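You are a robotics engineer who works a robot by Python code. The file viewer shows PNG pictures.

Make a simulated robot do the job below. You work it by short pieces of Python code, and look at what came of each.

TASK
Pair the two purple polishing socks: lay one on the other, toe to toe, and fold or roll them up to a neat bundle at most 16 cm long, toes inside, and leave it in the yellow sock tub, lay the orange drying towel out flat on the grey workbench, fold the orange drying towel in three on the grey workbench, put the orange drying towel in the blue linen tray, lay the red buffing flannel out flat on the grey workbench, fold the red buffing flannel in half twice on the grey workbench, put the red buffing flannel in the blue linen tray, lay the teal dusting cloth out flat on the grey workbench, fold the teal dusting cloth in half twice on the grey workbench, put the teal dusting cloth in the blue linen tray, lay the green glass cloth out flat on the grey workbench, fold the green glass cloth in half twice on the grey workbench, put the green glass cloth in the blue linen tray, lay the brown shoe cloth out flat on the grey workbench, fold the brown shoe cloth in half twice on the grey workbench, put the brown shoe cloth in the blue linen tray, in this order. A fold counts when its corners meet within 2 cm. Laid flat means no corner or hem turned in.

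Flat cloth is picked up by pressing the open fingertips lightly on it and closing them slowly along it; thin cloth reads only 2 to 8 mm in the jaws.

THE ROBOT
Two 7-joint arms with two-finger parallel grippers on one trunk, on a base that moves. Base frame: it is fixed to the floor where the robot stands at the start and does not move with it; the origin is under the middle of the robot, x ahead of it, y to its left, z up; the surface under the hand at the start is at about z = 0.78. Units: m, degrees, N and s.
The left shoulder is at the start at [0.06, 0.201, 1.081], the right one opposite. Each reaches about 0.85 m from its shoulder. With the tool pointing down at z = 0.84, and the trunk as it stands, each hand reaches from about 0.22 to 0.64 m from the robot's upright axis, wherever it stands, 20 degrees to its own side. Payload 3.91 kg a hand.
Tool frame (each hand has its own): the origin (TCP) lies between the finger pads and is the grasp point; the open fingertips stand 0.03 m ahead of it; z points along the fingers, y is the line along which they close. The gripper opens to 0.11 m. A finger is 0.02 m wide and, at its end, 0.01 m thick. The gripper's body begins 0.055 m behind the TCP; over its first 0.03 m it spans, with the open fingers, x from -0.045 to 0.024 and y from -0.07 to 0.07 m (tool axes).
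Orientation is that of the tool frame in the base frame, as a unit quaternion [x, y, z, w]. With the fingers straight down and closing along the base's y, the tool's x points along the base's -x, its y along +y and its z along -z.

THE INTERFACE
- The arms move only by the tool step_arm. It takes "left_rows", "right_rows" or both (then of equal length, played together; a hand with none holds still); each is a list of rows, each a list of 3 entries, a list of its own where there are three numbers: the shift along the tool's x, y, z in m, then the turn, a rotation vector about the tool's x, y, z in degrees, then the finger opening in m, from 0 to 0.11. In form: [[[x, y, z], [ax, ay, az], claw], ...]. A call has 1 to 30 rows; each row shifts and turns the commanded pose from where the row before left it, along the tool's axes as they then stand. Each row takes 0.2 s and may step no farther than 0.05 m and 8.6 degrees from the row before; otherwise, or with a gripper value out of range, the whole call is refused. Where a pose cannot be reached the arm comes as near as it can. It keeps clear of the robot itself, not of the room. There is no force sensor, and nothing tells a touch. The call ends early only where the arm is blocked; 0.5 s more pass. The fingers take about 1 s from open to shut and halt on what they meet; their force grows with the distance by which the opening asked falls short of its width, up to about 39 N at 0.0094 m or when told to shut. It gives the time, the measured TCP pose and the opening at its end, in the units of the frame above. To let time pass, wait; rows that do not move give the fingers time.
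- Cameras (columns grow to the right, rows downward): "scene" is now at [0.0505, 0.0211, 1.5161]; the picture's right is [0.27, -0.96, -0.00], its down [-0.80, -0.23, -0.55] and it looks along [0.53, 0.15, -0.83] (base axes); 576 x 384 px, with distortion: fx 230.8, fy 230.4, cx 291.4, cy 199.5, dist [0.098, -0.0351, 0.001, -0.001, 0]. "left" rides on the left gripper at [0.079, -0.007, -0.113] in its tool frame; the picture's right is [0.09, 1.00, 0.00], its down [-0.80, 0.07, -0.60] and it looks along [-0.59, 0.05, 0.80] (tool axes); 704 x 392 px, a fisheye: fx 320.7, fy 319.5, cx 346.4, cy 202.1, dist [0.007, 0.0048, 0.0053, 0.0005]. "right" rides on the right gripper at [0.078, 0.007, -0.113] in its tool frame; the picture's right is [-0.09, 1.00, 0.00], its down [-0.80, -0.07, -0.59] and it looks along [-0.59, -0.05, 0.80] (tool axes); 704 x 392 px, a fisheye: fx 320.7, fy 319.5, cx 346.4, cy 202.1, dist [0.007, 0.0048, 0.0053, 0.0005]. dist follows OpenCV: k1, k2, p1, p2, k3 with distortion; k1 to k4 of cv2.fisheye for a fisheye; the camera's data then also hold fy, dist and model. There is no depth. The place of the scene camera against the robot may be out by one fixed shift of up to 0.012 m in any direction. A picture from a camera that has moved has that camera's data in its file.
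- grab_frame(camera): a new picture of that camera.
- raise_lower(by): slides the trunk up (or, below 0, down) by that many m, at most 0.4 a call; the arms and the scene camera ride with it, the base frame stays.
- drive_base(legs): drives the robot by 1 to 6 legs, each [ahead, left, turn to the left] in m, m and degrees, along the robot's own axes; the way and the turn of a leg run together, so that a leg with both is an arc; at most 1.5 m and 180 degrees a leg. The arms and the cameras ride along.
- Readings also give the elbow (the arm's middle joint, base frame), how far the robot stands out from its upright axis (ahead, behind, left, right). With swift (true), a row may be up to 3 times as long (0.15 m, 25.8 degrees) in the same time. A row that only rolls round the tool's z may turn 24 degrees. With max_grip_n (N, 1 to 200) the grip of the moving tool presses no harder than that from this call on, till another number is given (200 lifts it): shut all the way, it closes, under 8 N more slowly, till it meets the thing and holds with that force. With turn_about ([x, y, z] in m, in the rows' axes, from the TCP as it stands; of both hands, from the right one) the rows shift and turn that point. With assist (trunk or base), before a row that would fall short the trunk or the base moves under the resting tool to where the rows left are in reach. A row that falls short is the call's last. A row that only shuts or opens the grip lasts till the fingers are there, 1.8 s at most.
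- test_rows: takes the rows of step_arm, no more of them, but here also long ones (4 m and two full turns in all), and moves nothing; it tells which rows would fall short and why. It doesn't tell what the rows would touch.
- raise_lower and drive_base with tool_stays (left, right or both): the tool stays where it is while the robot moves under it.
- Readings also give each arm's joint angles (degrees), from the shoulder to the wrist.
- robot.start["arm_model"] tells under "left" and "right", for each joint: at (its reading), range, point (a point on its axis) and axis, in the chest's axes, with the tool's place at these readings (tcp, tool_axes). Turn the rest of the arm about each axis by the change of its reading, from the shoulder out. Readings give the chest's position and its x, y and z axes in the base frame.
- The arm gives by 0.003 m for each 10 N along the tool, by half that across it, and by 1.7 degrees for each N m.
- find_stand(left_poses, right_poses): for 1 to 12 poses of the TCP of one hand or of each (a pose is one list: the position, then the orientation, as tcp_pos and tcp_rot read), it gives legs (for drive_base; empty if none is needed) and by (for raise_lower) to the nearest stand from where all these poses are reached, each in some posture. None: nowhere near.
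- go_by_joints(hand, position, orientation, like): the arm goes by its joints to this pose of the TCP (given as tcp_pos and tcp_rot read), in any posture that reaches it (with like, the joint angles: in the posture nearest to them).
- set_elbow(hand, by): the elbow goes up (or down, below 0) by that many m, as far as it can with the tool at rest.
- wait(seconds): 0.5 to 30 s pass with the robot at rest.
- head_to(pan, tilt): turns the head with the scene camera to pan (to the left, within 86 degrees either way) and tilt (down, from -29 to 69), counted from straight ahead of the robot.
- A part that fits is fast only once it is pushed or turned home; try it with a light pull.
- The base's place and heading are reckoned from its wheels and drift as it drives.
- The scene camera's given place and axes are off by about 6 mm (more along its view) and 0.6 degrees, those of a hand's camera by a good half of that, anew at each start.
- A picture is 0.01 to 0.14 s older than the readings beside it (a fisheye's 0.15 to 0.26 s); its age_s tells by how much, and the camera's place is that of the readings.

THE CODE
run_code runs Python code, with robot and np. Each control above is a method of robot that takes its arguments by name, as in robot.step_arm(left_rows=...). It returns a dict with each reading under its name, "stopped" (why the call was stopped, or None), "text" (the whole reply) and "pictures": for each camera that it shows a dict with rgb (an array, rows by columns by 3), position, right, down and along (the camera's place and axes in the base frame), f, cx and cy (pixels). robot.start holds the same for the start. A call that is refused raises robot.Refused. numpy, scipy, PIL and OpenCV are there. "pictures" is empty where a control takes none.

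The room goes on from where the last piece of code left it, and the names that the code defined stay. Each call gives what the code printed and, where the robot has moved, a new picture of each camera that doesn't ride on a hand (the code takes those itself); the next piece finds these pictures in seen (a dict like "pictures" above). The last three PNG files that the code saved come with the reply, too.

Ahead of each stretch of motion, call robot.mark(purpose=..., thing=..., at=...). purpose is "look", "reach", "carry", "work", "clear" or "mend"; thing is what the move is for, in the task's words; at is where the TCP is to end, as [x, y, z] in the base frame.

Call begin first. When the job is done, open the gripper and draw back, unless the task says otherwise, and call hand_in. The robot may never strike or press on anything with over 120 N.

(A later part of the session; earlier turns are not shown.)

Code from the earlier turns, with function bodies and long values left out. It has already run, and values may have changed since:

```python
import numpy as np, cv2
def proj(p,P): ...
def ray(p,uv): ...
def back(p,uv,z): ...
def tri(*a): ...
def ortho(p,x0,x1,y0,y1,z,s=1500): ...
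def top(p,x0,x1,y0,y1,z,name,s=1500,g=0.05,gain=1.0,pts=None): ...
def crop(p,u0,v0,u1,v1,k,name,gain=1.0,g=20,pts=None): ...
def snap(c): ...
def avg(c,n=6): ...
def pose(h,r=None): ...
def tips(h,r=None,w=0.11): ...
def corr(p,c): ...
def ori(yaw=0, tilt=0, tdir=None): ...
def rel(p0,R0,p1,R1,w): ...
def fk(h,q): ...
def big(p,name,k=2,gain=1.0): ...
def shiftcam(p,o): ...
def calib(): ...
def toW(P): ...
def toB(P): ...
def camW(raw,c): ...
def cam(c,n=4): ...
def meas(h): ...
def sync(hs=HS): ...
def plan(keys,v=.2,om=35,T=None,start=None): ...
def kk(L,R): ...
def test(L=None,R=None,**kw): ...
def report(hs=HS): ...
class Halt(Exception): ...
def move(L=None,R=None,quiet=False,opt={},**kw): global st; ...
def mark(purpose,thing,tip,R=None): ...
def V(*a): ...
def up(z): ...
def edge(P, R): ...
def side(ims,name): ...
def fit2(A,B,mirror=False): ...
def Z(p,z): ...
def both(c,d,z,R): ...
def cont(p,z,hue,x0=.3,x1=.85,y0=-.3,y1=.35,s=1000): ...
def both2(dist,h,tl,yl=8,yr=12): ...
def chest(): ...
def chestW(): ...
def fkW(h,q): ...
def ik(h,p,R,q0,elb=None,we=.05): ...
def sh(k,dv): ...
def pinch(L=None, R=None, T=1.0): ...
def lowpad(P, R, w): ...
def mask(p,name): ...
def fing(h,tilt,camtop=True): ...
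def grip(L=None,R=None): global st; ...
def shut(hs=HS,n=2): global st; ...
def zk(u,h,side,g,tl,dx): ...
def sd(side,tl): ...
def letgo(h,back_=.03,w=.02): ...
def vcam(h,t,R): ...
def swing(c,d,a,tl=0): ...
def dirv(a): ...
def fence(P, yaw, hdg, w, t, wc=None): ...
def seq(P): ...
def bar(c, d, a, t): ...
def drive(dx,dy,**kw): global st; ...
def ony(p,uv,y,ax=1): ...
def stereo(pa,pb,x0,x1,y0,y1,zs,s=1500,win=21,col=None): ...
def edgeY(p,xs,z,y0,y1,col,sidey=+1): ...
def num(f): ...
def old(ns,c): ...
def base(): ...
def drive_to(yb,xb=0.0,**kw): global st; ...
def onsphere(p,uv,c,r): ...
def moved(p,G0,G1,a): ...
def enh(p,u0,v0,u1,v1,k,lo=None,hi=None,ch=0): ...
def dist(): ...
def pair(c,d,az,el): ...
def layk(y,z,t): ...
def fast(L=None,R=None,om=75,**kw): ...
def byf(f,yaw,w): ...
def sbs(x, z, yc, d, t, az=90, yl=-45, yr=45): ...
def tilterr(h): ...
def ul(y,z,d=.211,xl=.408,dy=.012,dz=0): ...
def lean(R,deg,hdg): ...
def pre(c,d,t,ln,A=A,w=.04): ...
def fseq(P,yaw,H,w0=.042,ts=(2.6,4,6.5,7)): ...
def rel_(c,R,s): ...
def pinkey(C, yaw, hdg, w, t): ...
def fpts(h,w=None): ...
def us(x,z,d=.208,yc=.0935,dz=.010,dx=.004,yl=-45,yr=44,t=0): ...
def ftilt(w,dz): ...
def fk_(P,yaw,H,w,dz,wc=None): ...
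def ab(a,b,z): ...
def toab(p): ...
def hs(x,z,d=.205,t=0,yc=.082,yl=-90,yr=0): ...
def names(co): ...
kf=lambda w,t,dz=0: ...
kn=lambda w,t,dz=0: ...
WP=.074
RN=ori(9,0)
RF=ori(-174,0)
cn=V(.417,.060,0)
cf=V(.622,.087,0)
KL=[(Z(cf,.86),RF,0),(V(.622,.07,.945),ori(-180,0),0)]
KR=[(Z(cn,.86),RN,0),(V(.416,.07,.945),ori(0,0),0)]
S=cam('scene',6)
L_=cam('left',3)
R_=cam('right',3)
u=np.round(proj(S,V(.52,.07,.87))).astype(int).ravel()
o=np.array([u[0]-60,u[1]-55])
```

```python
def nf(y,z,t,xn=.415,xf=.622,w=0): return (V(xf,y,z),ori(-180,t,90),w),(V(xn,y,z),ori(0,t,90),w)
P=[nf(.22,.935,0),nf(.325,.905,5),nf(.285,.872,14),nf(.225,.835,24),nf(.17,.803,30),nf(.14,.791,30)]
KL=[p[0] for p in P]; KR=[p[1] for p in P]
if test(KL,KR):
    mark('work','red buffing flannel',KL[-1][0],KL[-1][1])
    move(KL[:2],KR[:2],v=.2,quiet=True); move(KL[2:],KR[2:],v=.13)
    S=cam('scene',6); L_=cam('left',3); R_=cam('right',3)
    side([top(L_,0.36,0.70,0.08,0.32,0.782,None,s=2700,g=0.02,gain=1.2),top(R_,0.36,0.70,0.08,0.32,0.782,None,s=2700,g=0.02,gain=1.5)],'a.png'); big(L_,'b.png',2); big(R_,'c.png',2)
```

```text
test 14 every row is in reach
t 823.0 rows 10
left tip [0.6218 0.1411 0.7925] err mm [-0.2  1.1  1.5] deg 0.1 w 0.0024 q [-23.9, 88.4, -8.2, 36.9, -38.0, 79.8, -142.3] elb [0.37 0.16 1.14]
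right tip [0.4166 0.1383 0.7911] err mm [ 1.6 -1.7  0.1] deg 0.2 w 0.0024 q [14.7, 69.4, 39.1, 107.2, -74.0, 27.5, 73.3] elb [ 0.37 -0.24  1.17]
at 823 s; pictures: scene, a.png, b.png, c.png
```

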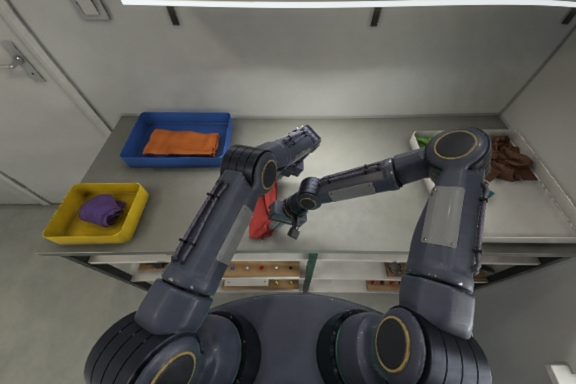

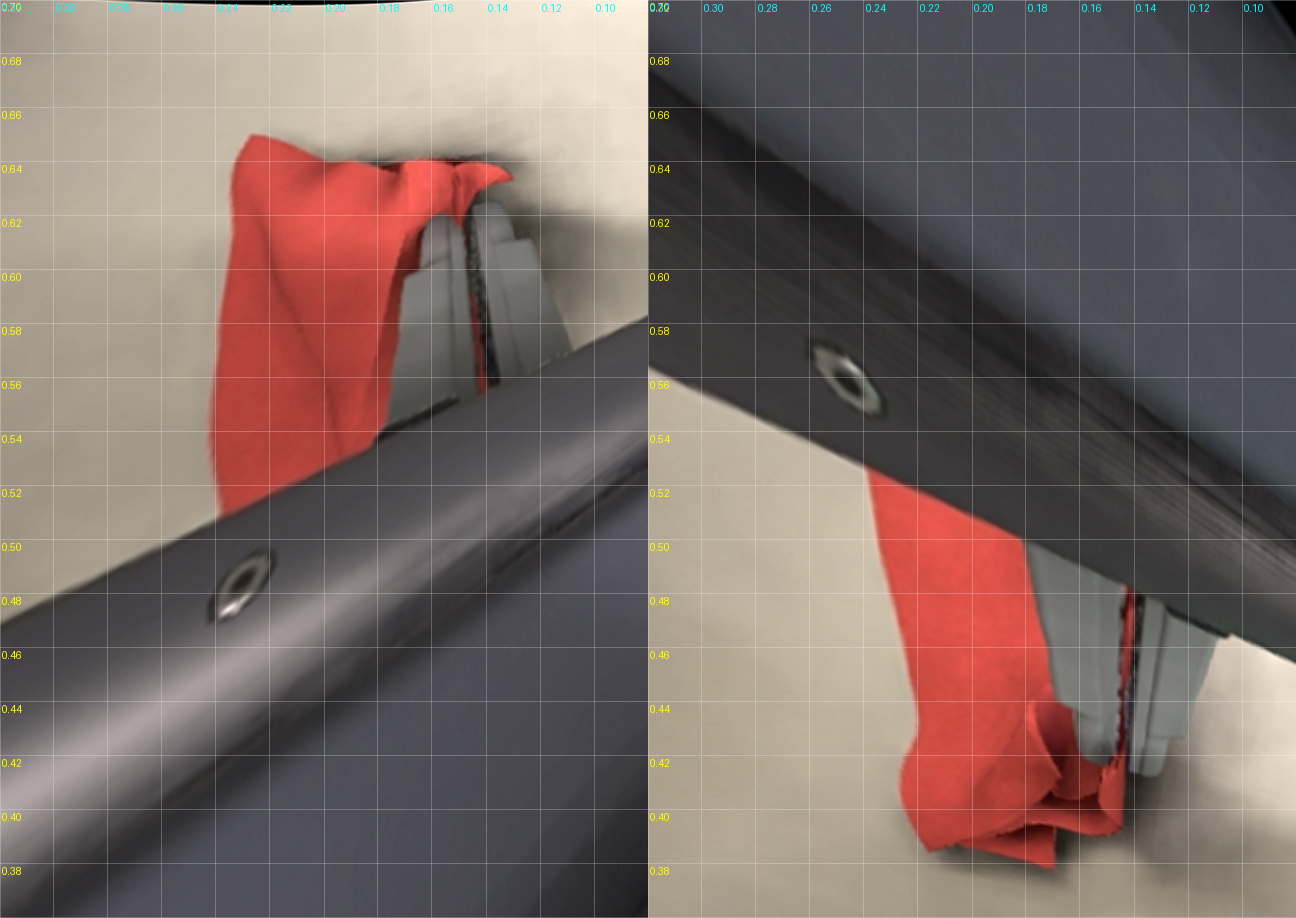

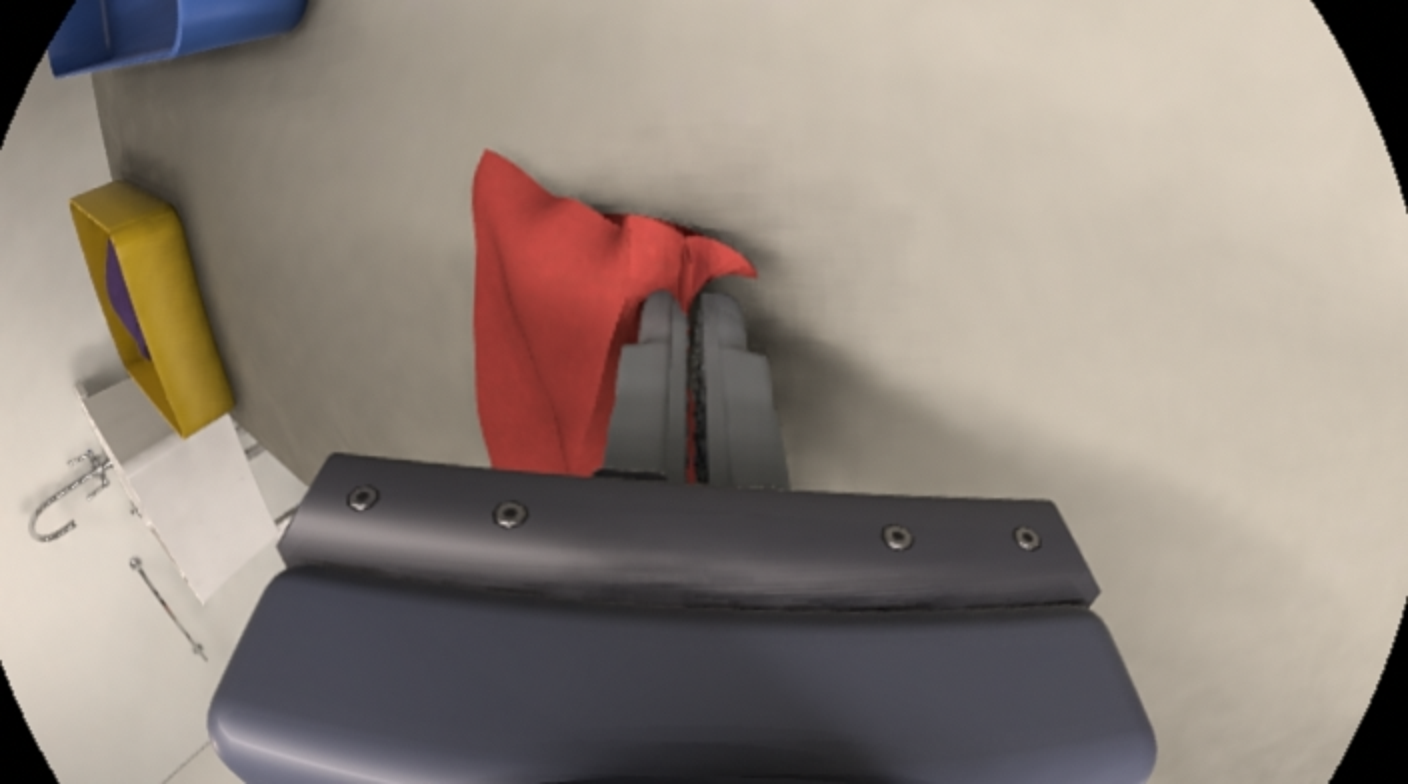

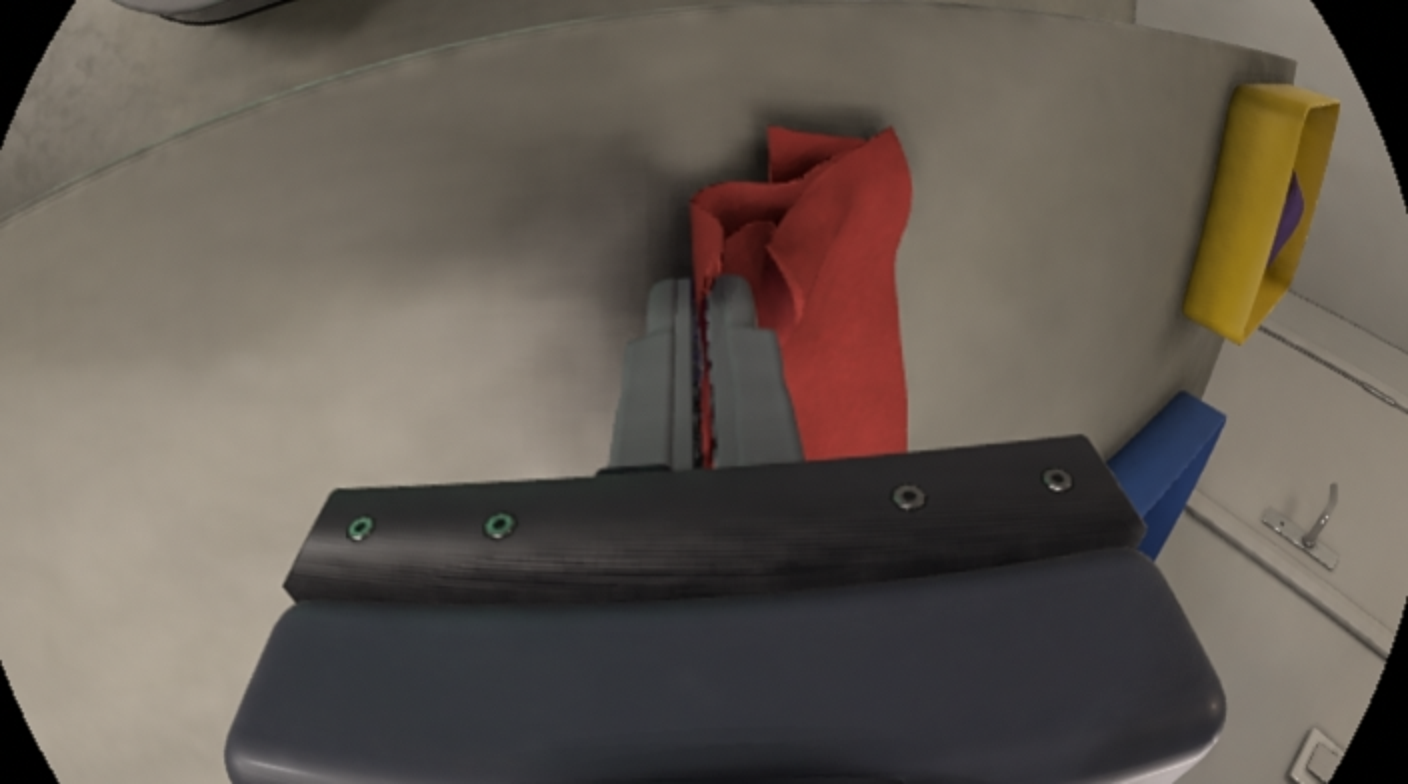

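```python
def pr2(x,y,z,az,t,d=.208,w=0):
    # az: direction from the right hand to the left hand; fingers lean by t toward az+90
    c=V(x,y,z); return (c+dirv(az)*d/2,ori(az-180,t,az+90),w),(c-dirv(az)*d/2,ori(az,t,az+90),w)
P=[pr2(.51,.16,.87,0,15),pr2(.47,.13,.93,25,0),pr2(.38,.09,.925,70,0),pr2(.315,.08,.89,90,0),pr2(.31,.08,.835,90,0)]
Q=[pr2(.36,.08,.822,90,10),pr2(.44,.08,.808,90,22),pr2(.51,.08,.795,90,28),pr2(.53,.08,.791,90,28)]
KL=[p[0] for p in P]; KR=[p[1] for p in P]; QL=[p[0] for p in Q]; QR=[p[1] for p in Q]
print(test(KL+QL,KR+QR,om=40))
```

```text
test 27 every row is in reach
True
at 823 s; pictures: scene
```

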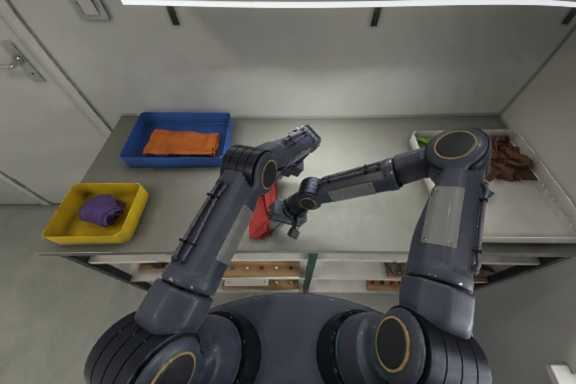

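```python
mark('mend','red buffing flannel',KL[-1][0],KL[-1][1])
move(KL,KR,v=.2,om=40)
S=cam('scene',6); L_=cam('left',3); R_=cam('right',3)
u=np.round(proj(S,V(.31,.08,.8))).astype(int).ravel()
crop(S,u[0]-70,u[1]-45,u[0]+70,u[1]+45,8,'a.png',gain=1.3,g=0); big(L_,'b.png',2); big(R_,'c.png',2)
```

```text
t 827.5 rows 20
left tip [0.3091 0.1853 0.8362] err mm [-0.9  1.3  1.2] deg 0.3 w 0.0024 q [-39.2, 40.3, -21.4, 132.8, -16.6, 17.0, -52.0] elb [0.23 0.24 1.37]
right tip [ 0.3102 -0.0249  0.8348] err mm [ 0.2 -0.9 -0.2] deg 0.3 w 0.0024 q [25.6, 55.3, 53.0, 132.9, -82.4, 61.5, 1.7] elb [ 0.32 -0.3   1.22]
at 828 s; pictures: scene, a.png, b.png, c.png
```

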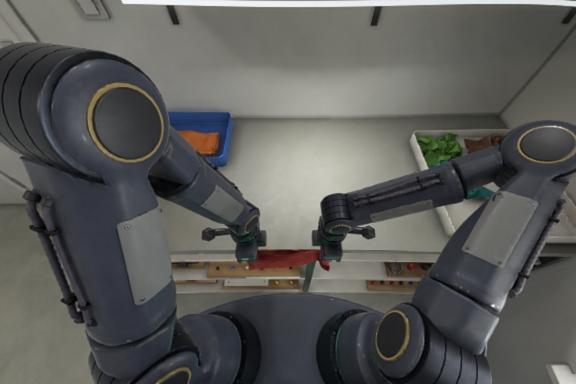

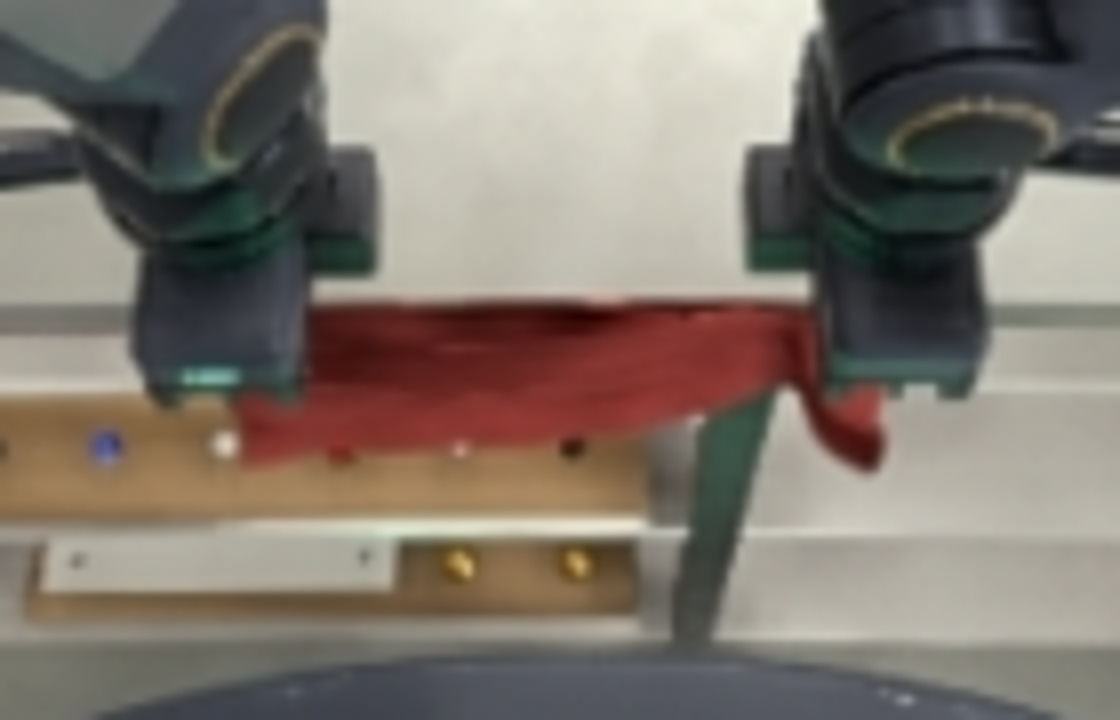

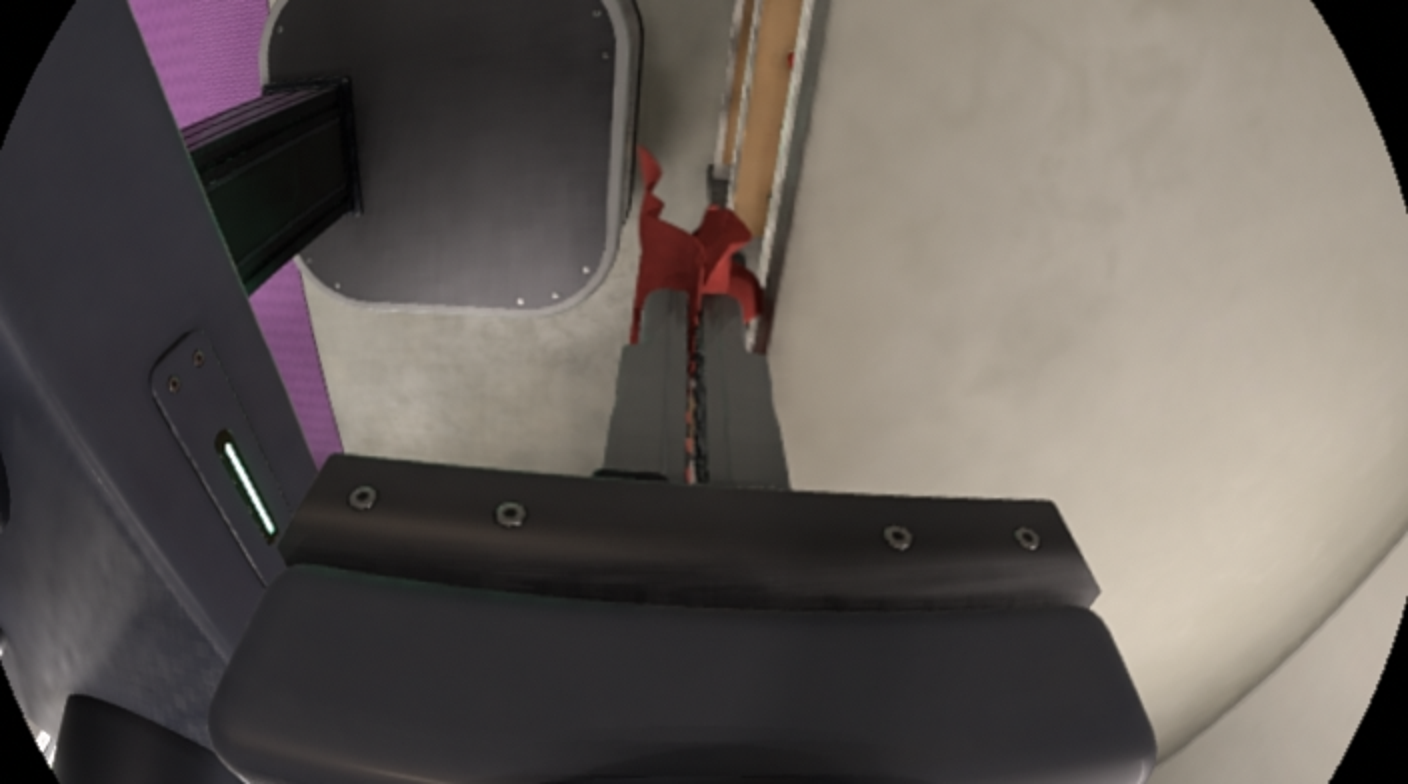

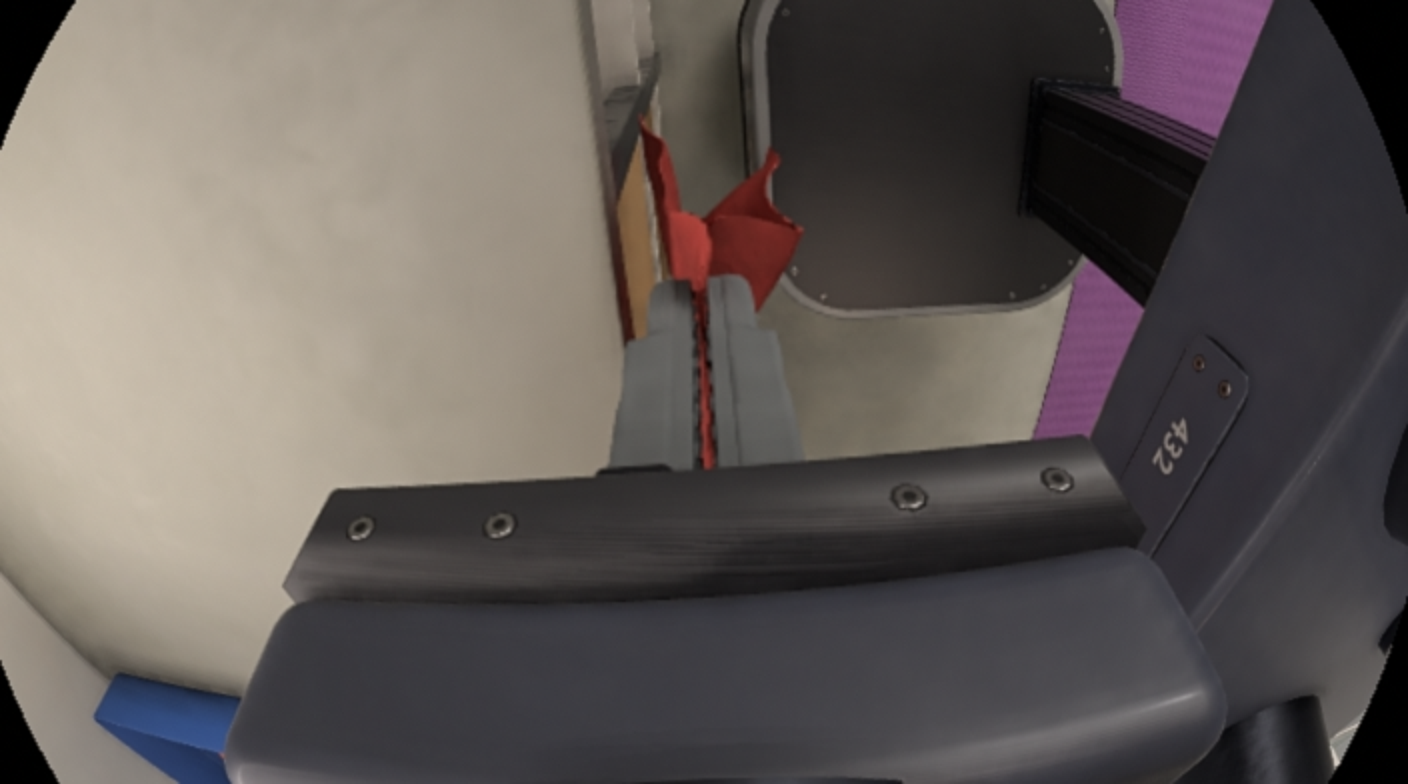

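```python
Q=[pr2(.325,.08,.812,90,5),pr2(.38,.08,.803,90,15),pr2(.45,.08,.799,90,24),pr2(.525,.08,.793,90,28)]
QL=[p[0] for p in Q]; QR=[p[1] for p in Q]
mark('work','red buffing flannel',QL[-1][0],QL[-1][1])
move(QL,QR,v=.1)
S=cam('scene',6); L_=cam('left',3); R_=cam('right',3)
top(S,0.36,0.62,-0.10,0.26,0.783,'a.png',s=3000,g=0.05,gain=1.2); big(L_,'b.png',2); big(R_,'c.png',2)
```

```text
t 831.7 rows 13
left tip [0.5233 0.1833 0.7953] err mm [-1.7 -0.7  2.3] deg 0.6 w 0.0024 q [-9.5, 74.6, -6.0, 54.0, -8.6, 82.1, -74.9] elb [0.38 0.26 1.18]
right tip [ 0.5265 -0.0249  0.7926] err mm [ 1.5 -0.9 -0.4] deg 0.3 w 0.0024 q [12.8, 82.9, 47.4, 53.5, -57.5, 95.9, -55.3] elb [ 0.39 -0.2   1.09]
at 832 s; pictures: scene, a.png, b.png, c.png
```

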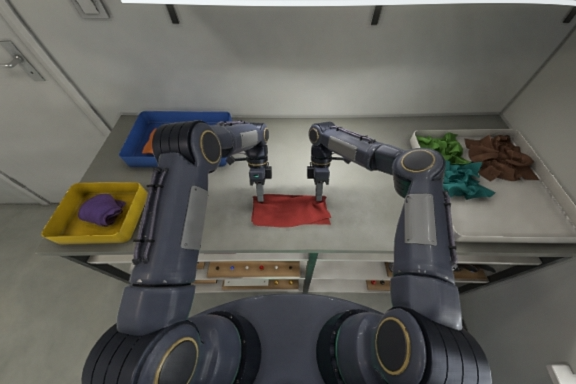

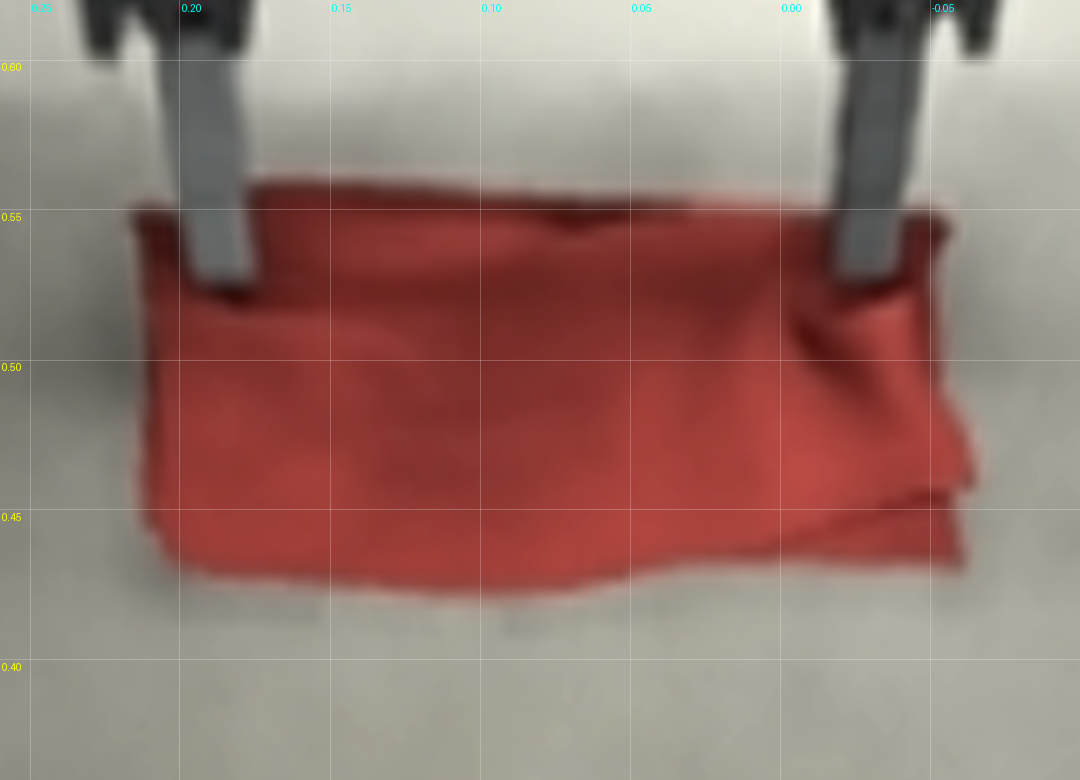

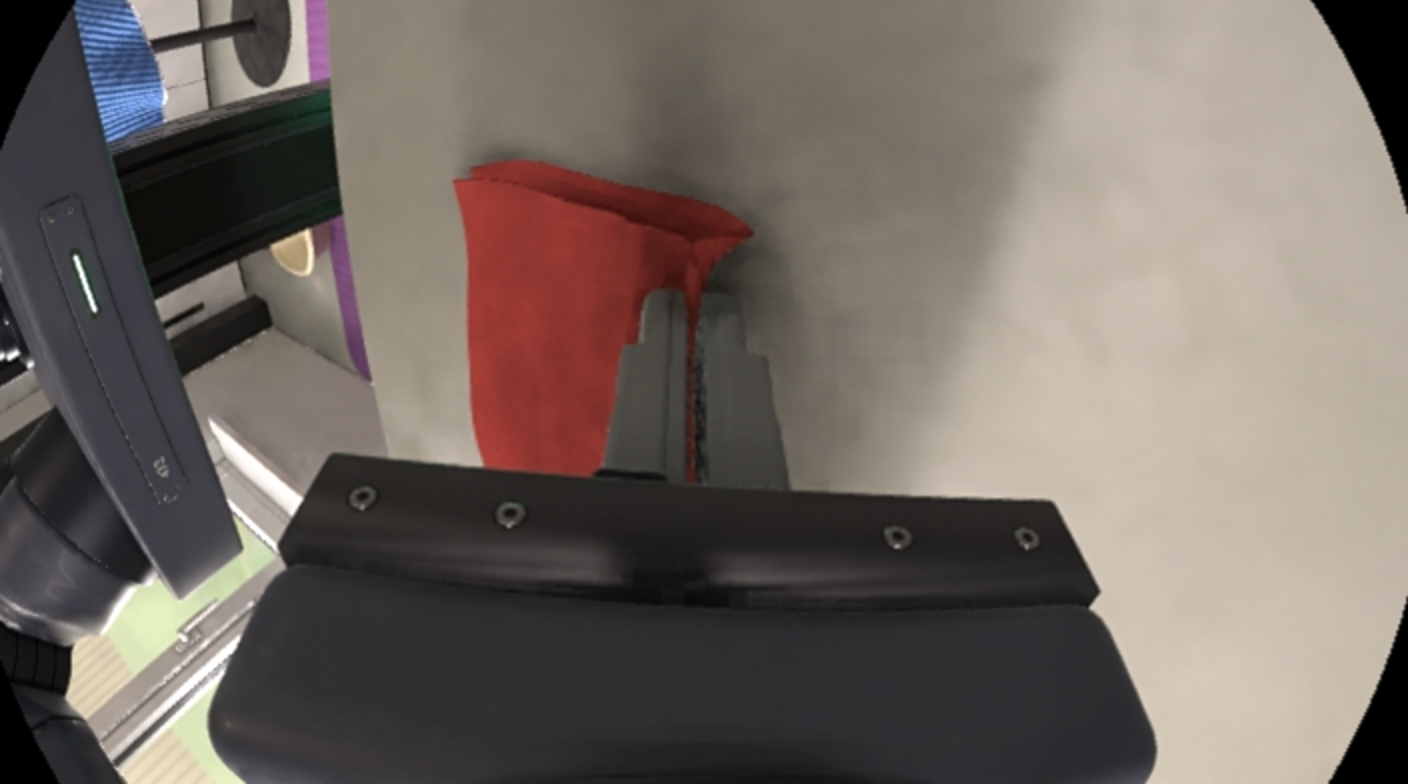

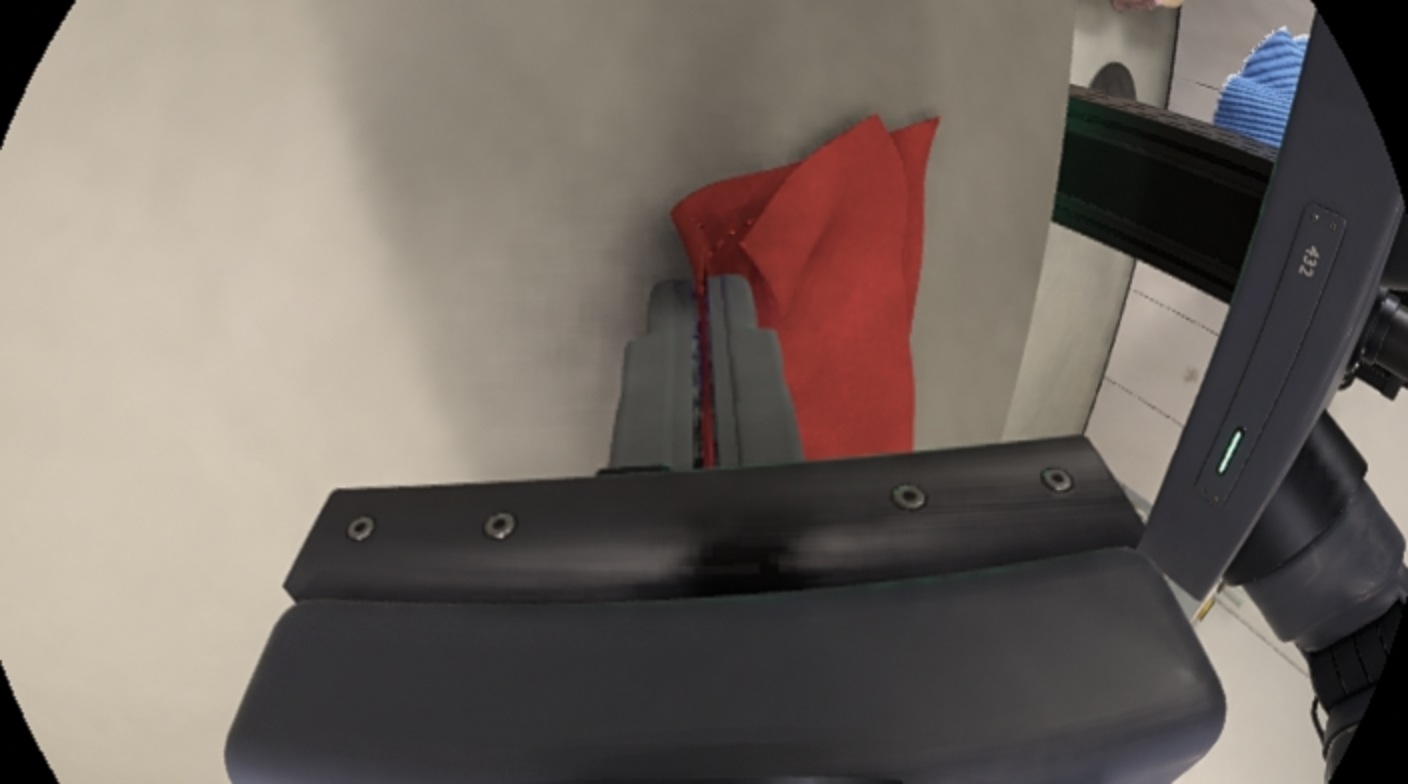

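```python
Q=[pr2(.541,.08,.799,90,26,w=.03),pr2(.572,.08,.812,90,20,w=.034),pr2(.565,.08,.85,90,8,w=.034),pr2(.50,.08,.875,90,0,d=.24,w=.034)]
QL=[p[0] for p in Q]; QR=[p[1] for p in Q]
if test(QL,QR):
    mark('clear','red buffing flannel',QL[-1][0],QL[-1][1])
    move(QL,QR,T=[.7,.5,.4,.5])
    S=cam('scene',6); L_=cam('left',3); R_=cam('right',3)
    top(S,0.36,0.62,-0.10,0.26,0.783,'a.png',s=3000,g=0.05,gain=1.2); big(L_,'b.png',2); big(R_,'c.png',2)
```

```text
test 7 every row is in reach
t 835.2 rows 12
left tip [0.4978 0.2023 0.8774] err mm [-2.2  2.3  2.4] deg 0.3 w 0.0337 q [-20.2, 45.3, -12.1, 95.1, -15.8, 45.4, -67.3] elb [0.29 0.29 1.33]
right tip [ 0.5009 -0.041   0.874 ] err mm [ 0.9 -1.  -1. ] deg 0.3 w 0.0344 q [23.3, 58.7, 52.7, 94.4, -68.2, 72.0, -34.5] elb [ 0.33 -0.29  1.21]
at 835 s; pictures: scene, a.png, b.png, c.png
```

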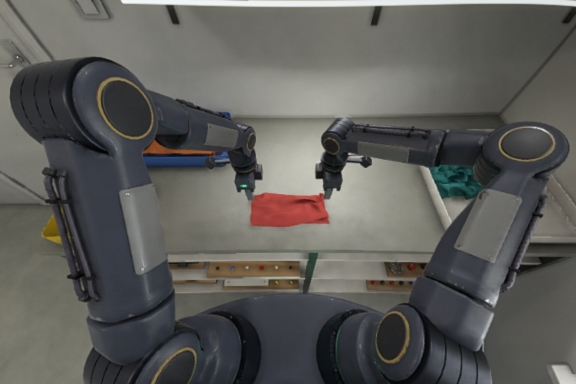

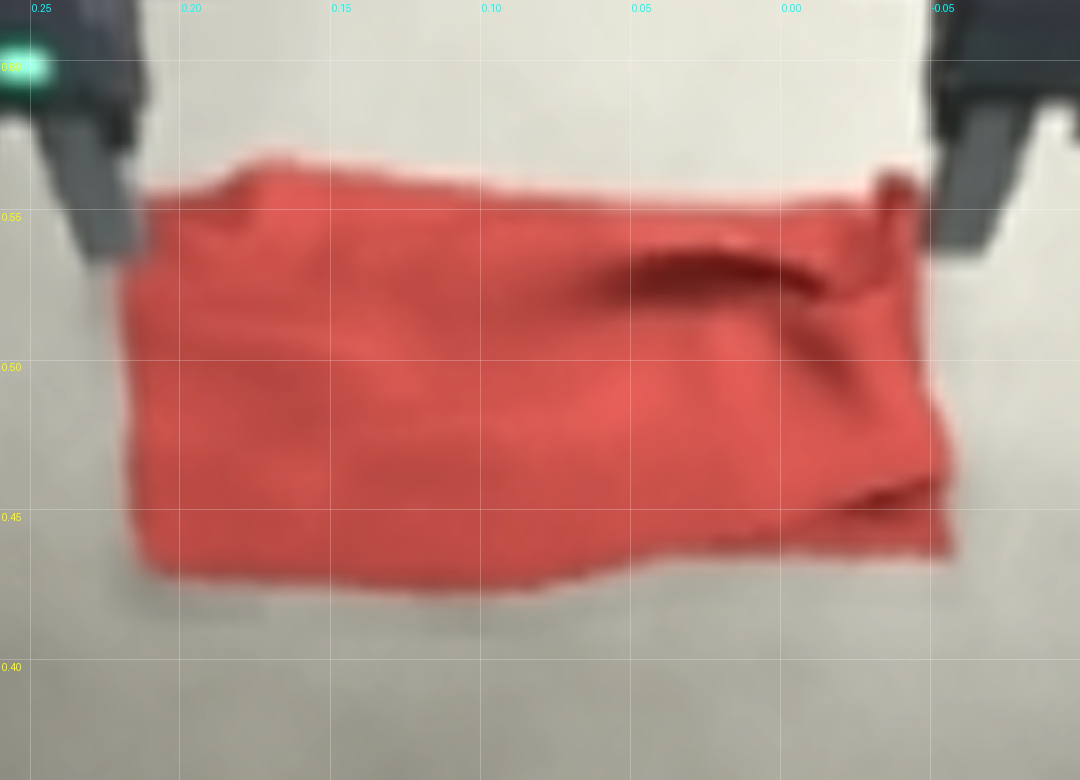

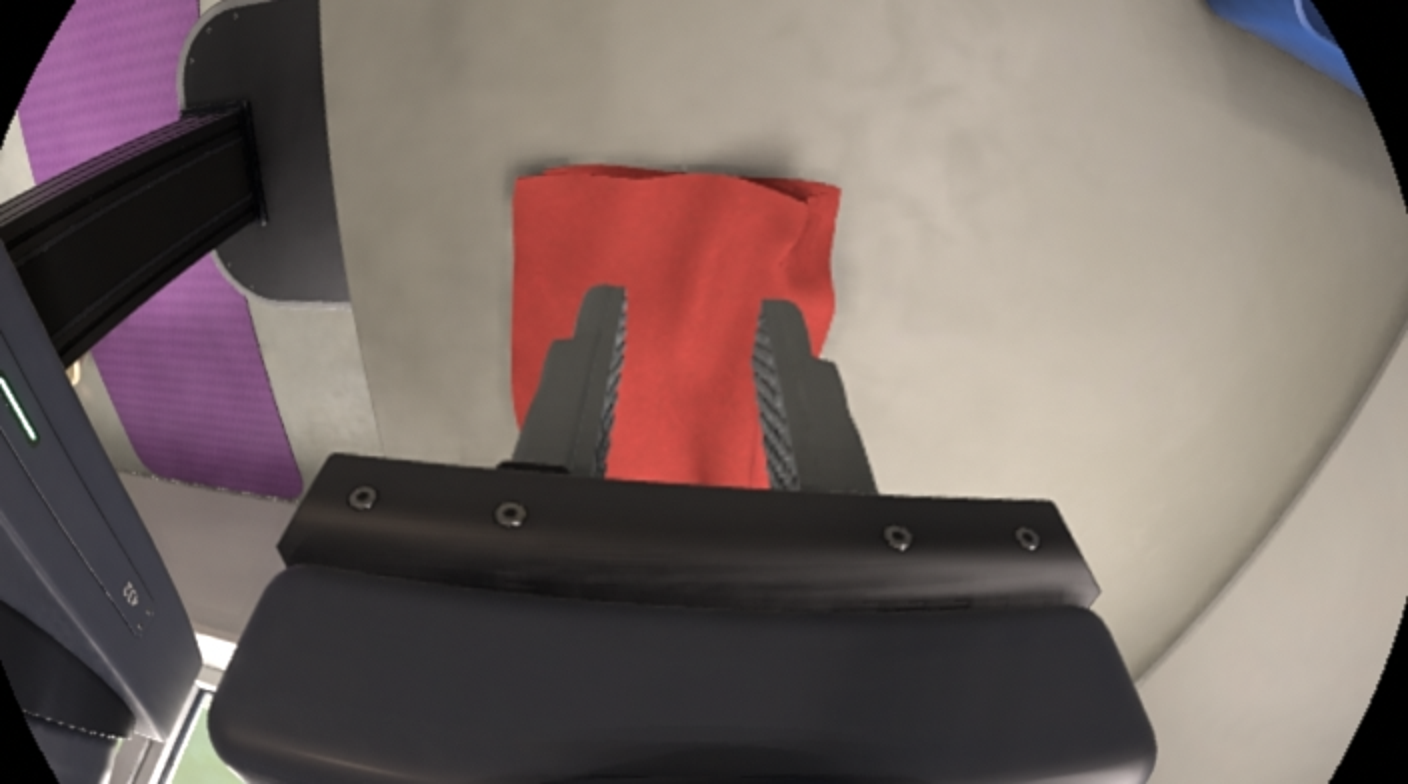

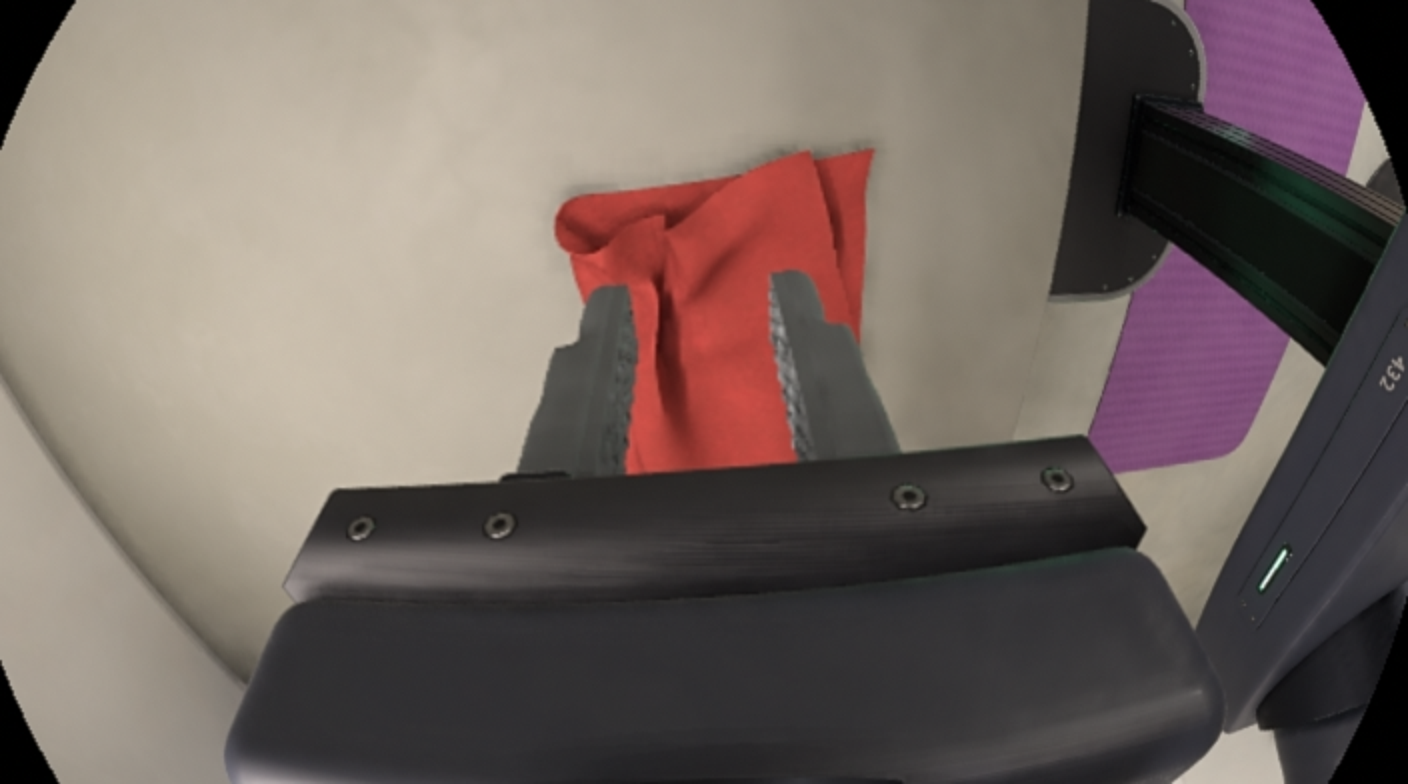

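```python
side([top(R_,0.41,0.59,-0.08,0.08,0.783,None,s=5000,g=0.02,gain=1.6),top(L_,0.41,0.59,0.10,0.25,0.783,None,s=5000,g=0.02,gain=1.3)],'a.png')
crop(R_,265,65,445,230,7,'b.png',gain=1.8,g=0)
```

```text
at 835 s; pictures: a.png, b.png
```

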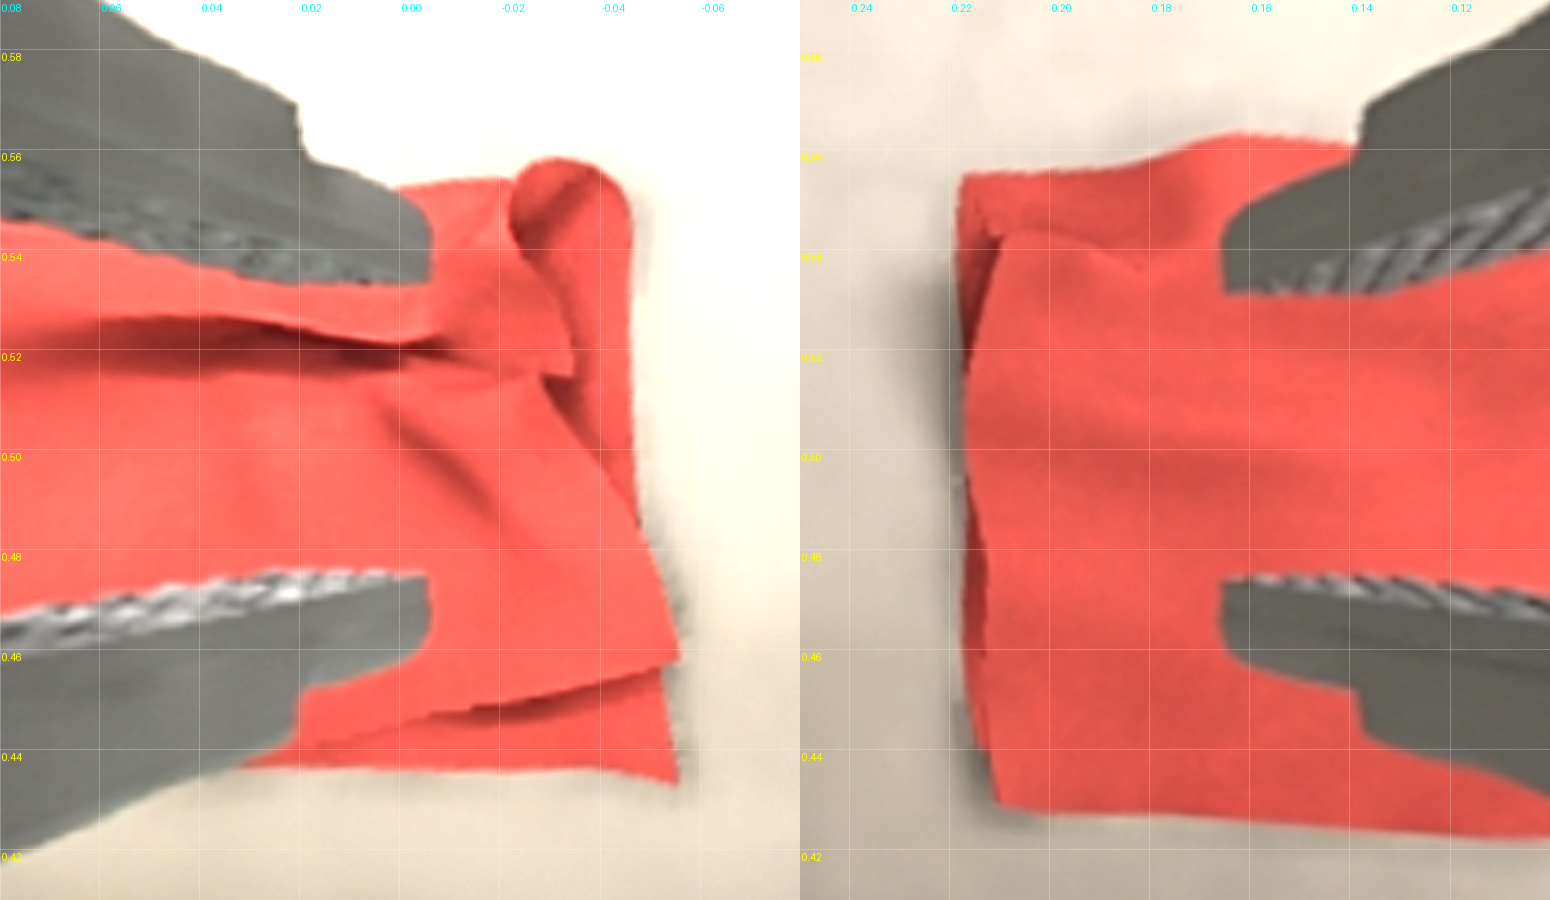

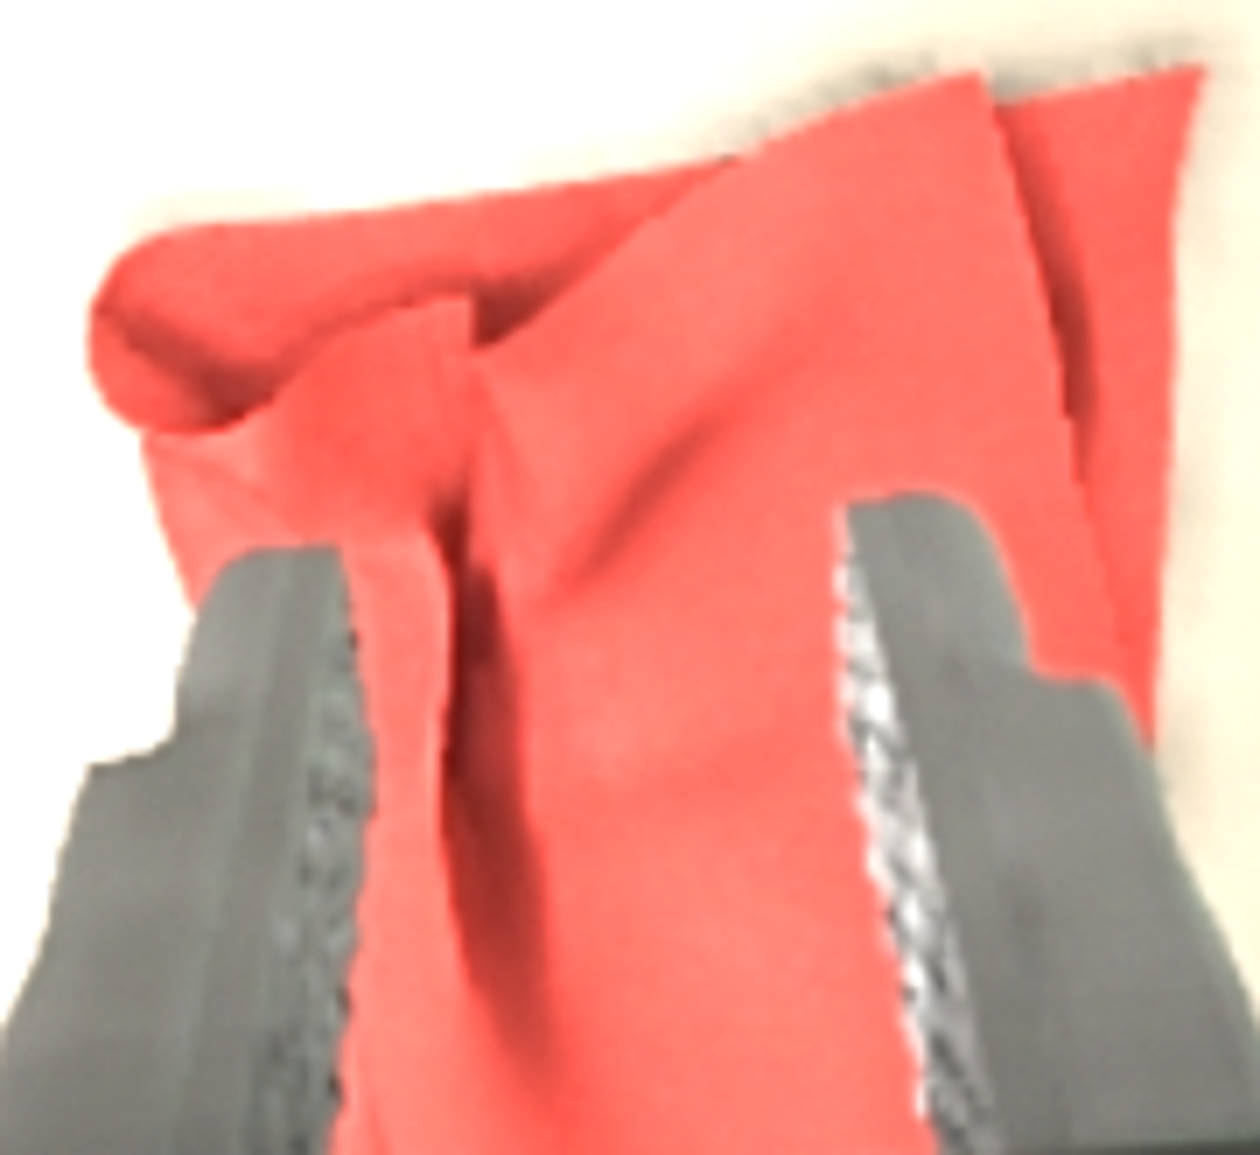

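```python
yy=-.029
kk_=lambda xn,xf,z: (V((xn+xf)/2,yy,z),ori(90,0),xf-xn)
mark('mend','red buffing flannel',V(.5,yy,.78),ori(90,0))
move(None,[kk_(.469,.526,.82),kk_(.469,.526,.7785)],T=[.6,.7],quiet=True); print(fpts('right'))
move(None,[kk_(.447,.526,.7785)],T=[1.0],quiet=True); print(fpts('right'))
R0=cam('right',3)
move(None,[kk_(.447,.556,.7795)],T=[1.0],quiet=True); print(fpts('right'))
move(None,[kk_(.447,.556,.81),(V(.50,-.035,.85),ori(90,0),.08)],T=[.4,.5])
S=cam('scene',6); R_=cam('right',3)
side([top(R0,0.41,0.59,-0.08,0.08,0.783,None,s=4500,g=0.02,gain=1.6),top(R_,0.41,0.59,-0.08,0.08,0.783,None,s=4500,g=0.02,gain=1.6)],'b.png')
top(S,0.36,0.62,-0.10,0.26,0.783,'a.png',s=3000,g=0.05,gain=1.2)
```

```text
([(array([ 0.5284, -0.0292,  0.7818]), array([ 0.5354, -0.0292,  0.7818])), (array([ 0.4711, -0.0291,  0.7816]), array([ 0.4641, -0.0291,  0.7816]))], 0.0)
([(array([ 0.5286, -0.0292,  0.7831]), array([ 0.5356, -0.0292,  0.7832])), (array([ 0.4502, -0.0296,  0.7827]), array([ 0.4432, -0.0296,  0.7826]))], -0.0)
([(array([ 0.5564, -0.0276,  0.782 ]), array([ 0.5634, -0.0276,  0.782 ])), (array([ 0.4481, -0.0274,  0.7822]), array([ 0.4411, -0.0274,  0.7822]))], -0.0)
t 842.0 rows 6
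right tip [ 0.5028 -0.0362  0.8488] err mm [ 2.8 -1.2 -1.2] deg 0.2 w 0.0795 q [22.5, 61.3, 50.4, 94.5, -70.7, 69.5, -32.9] elb [ 0.34 -0.28  1.19]
at 842 s; pictures: scene, b.png, a.png
```

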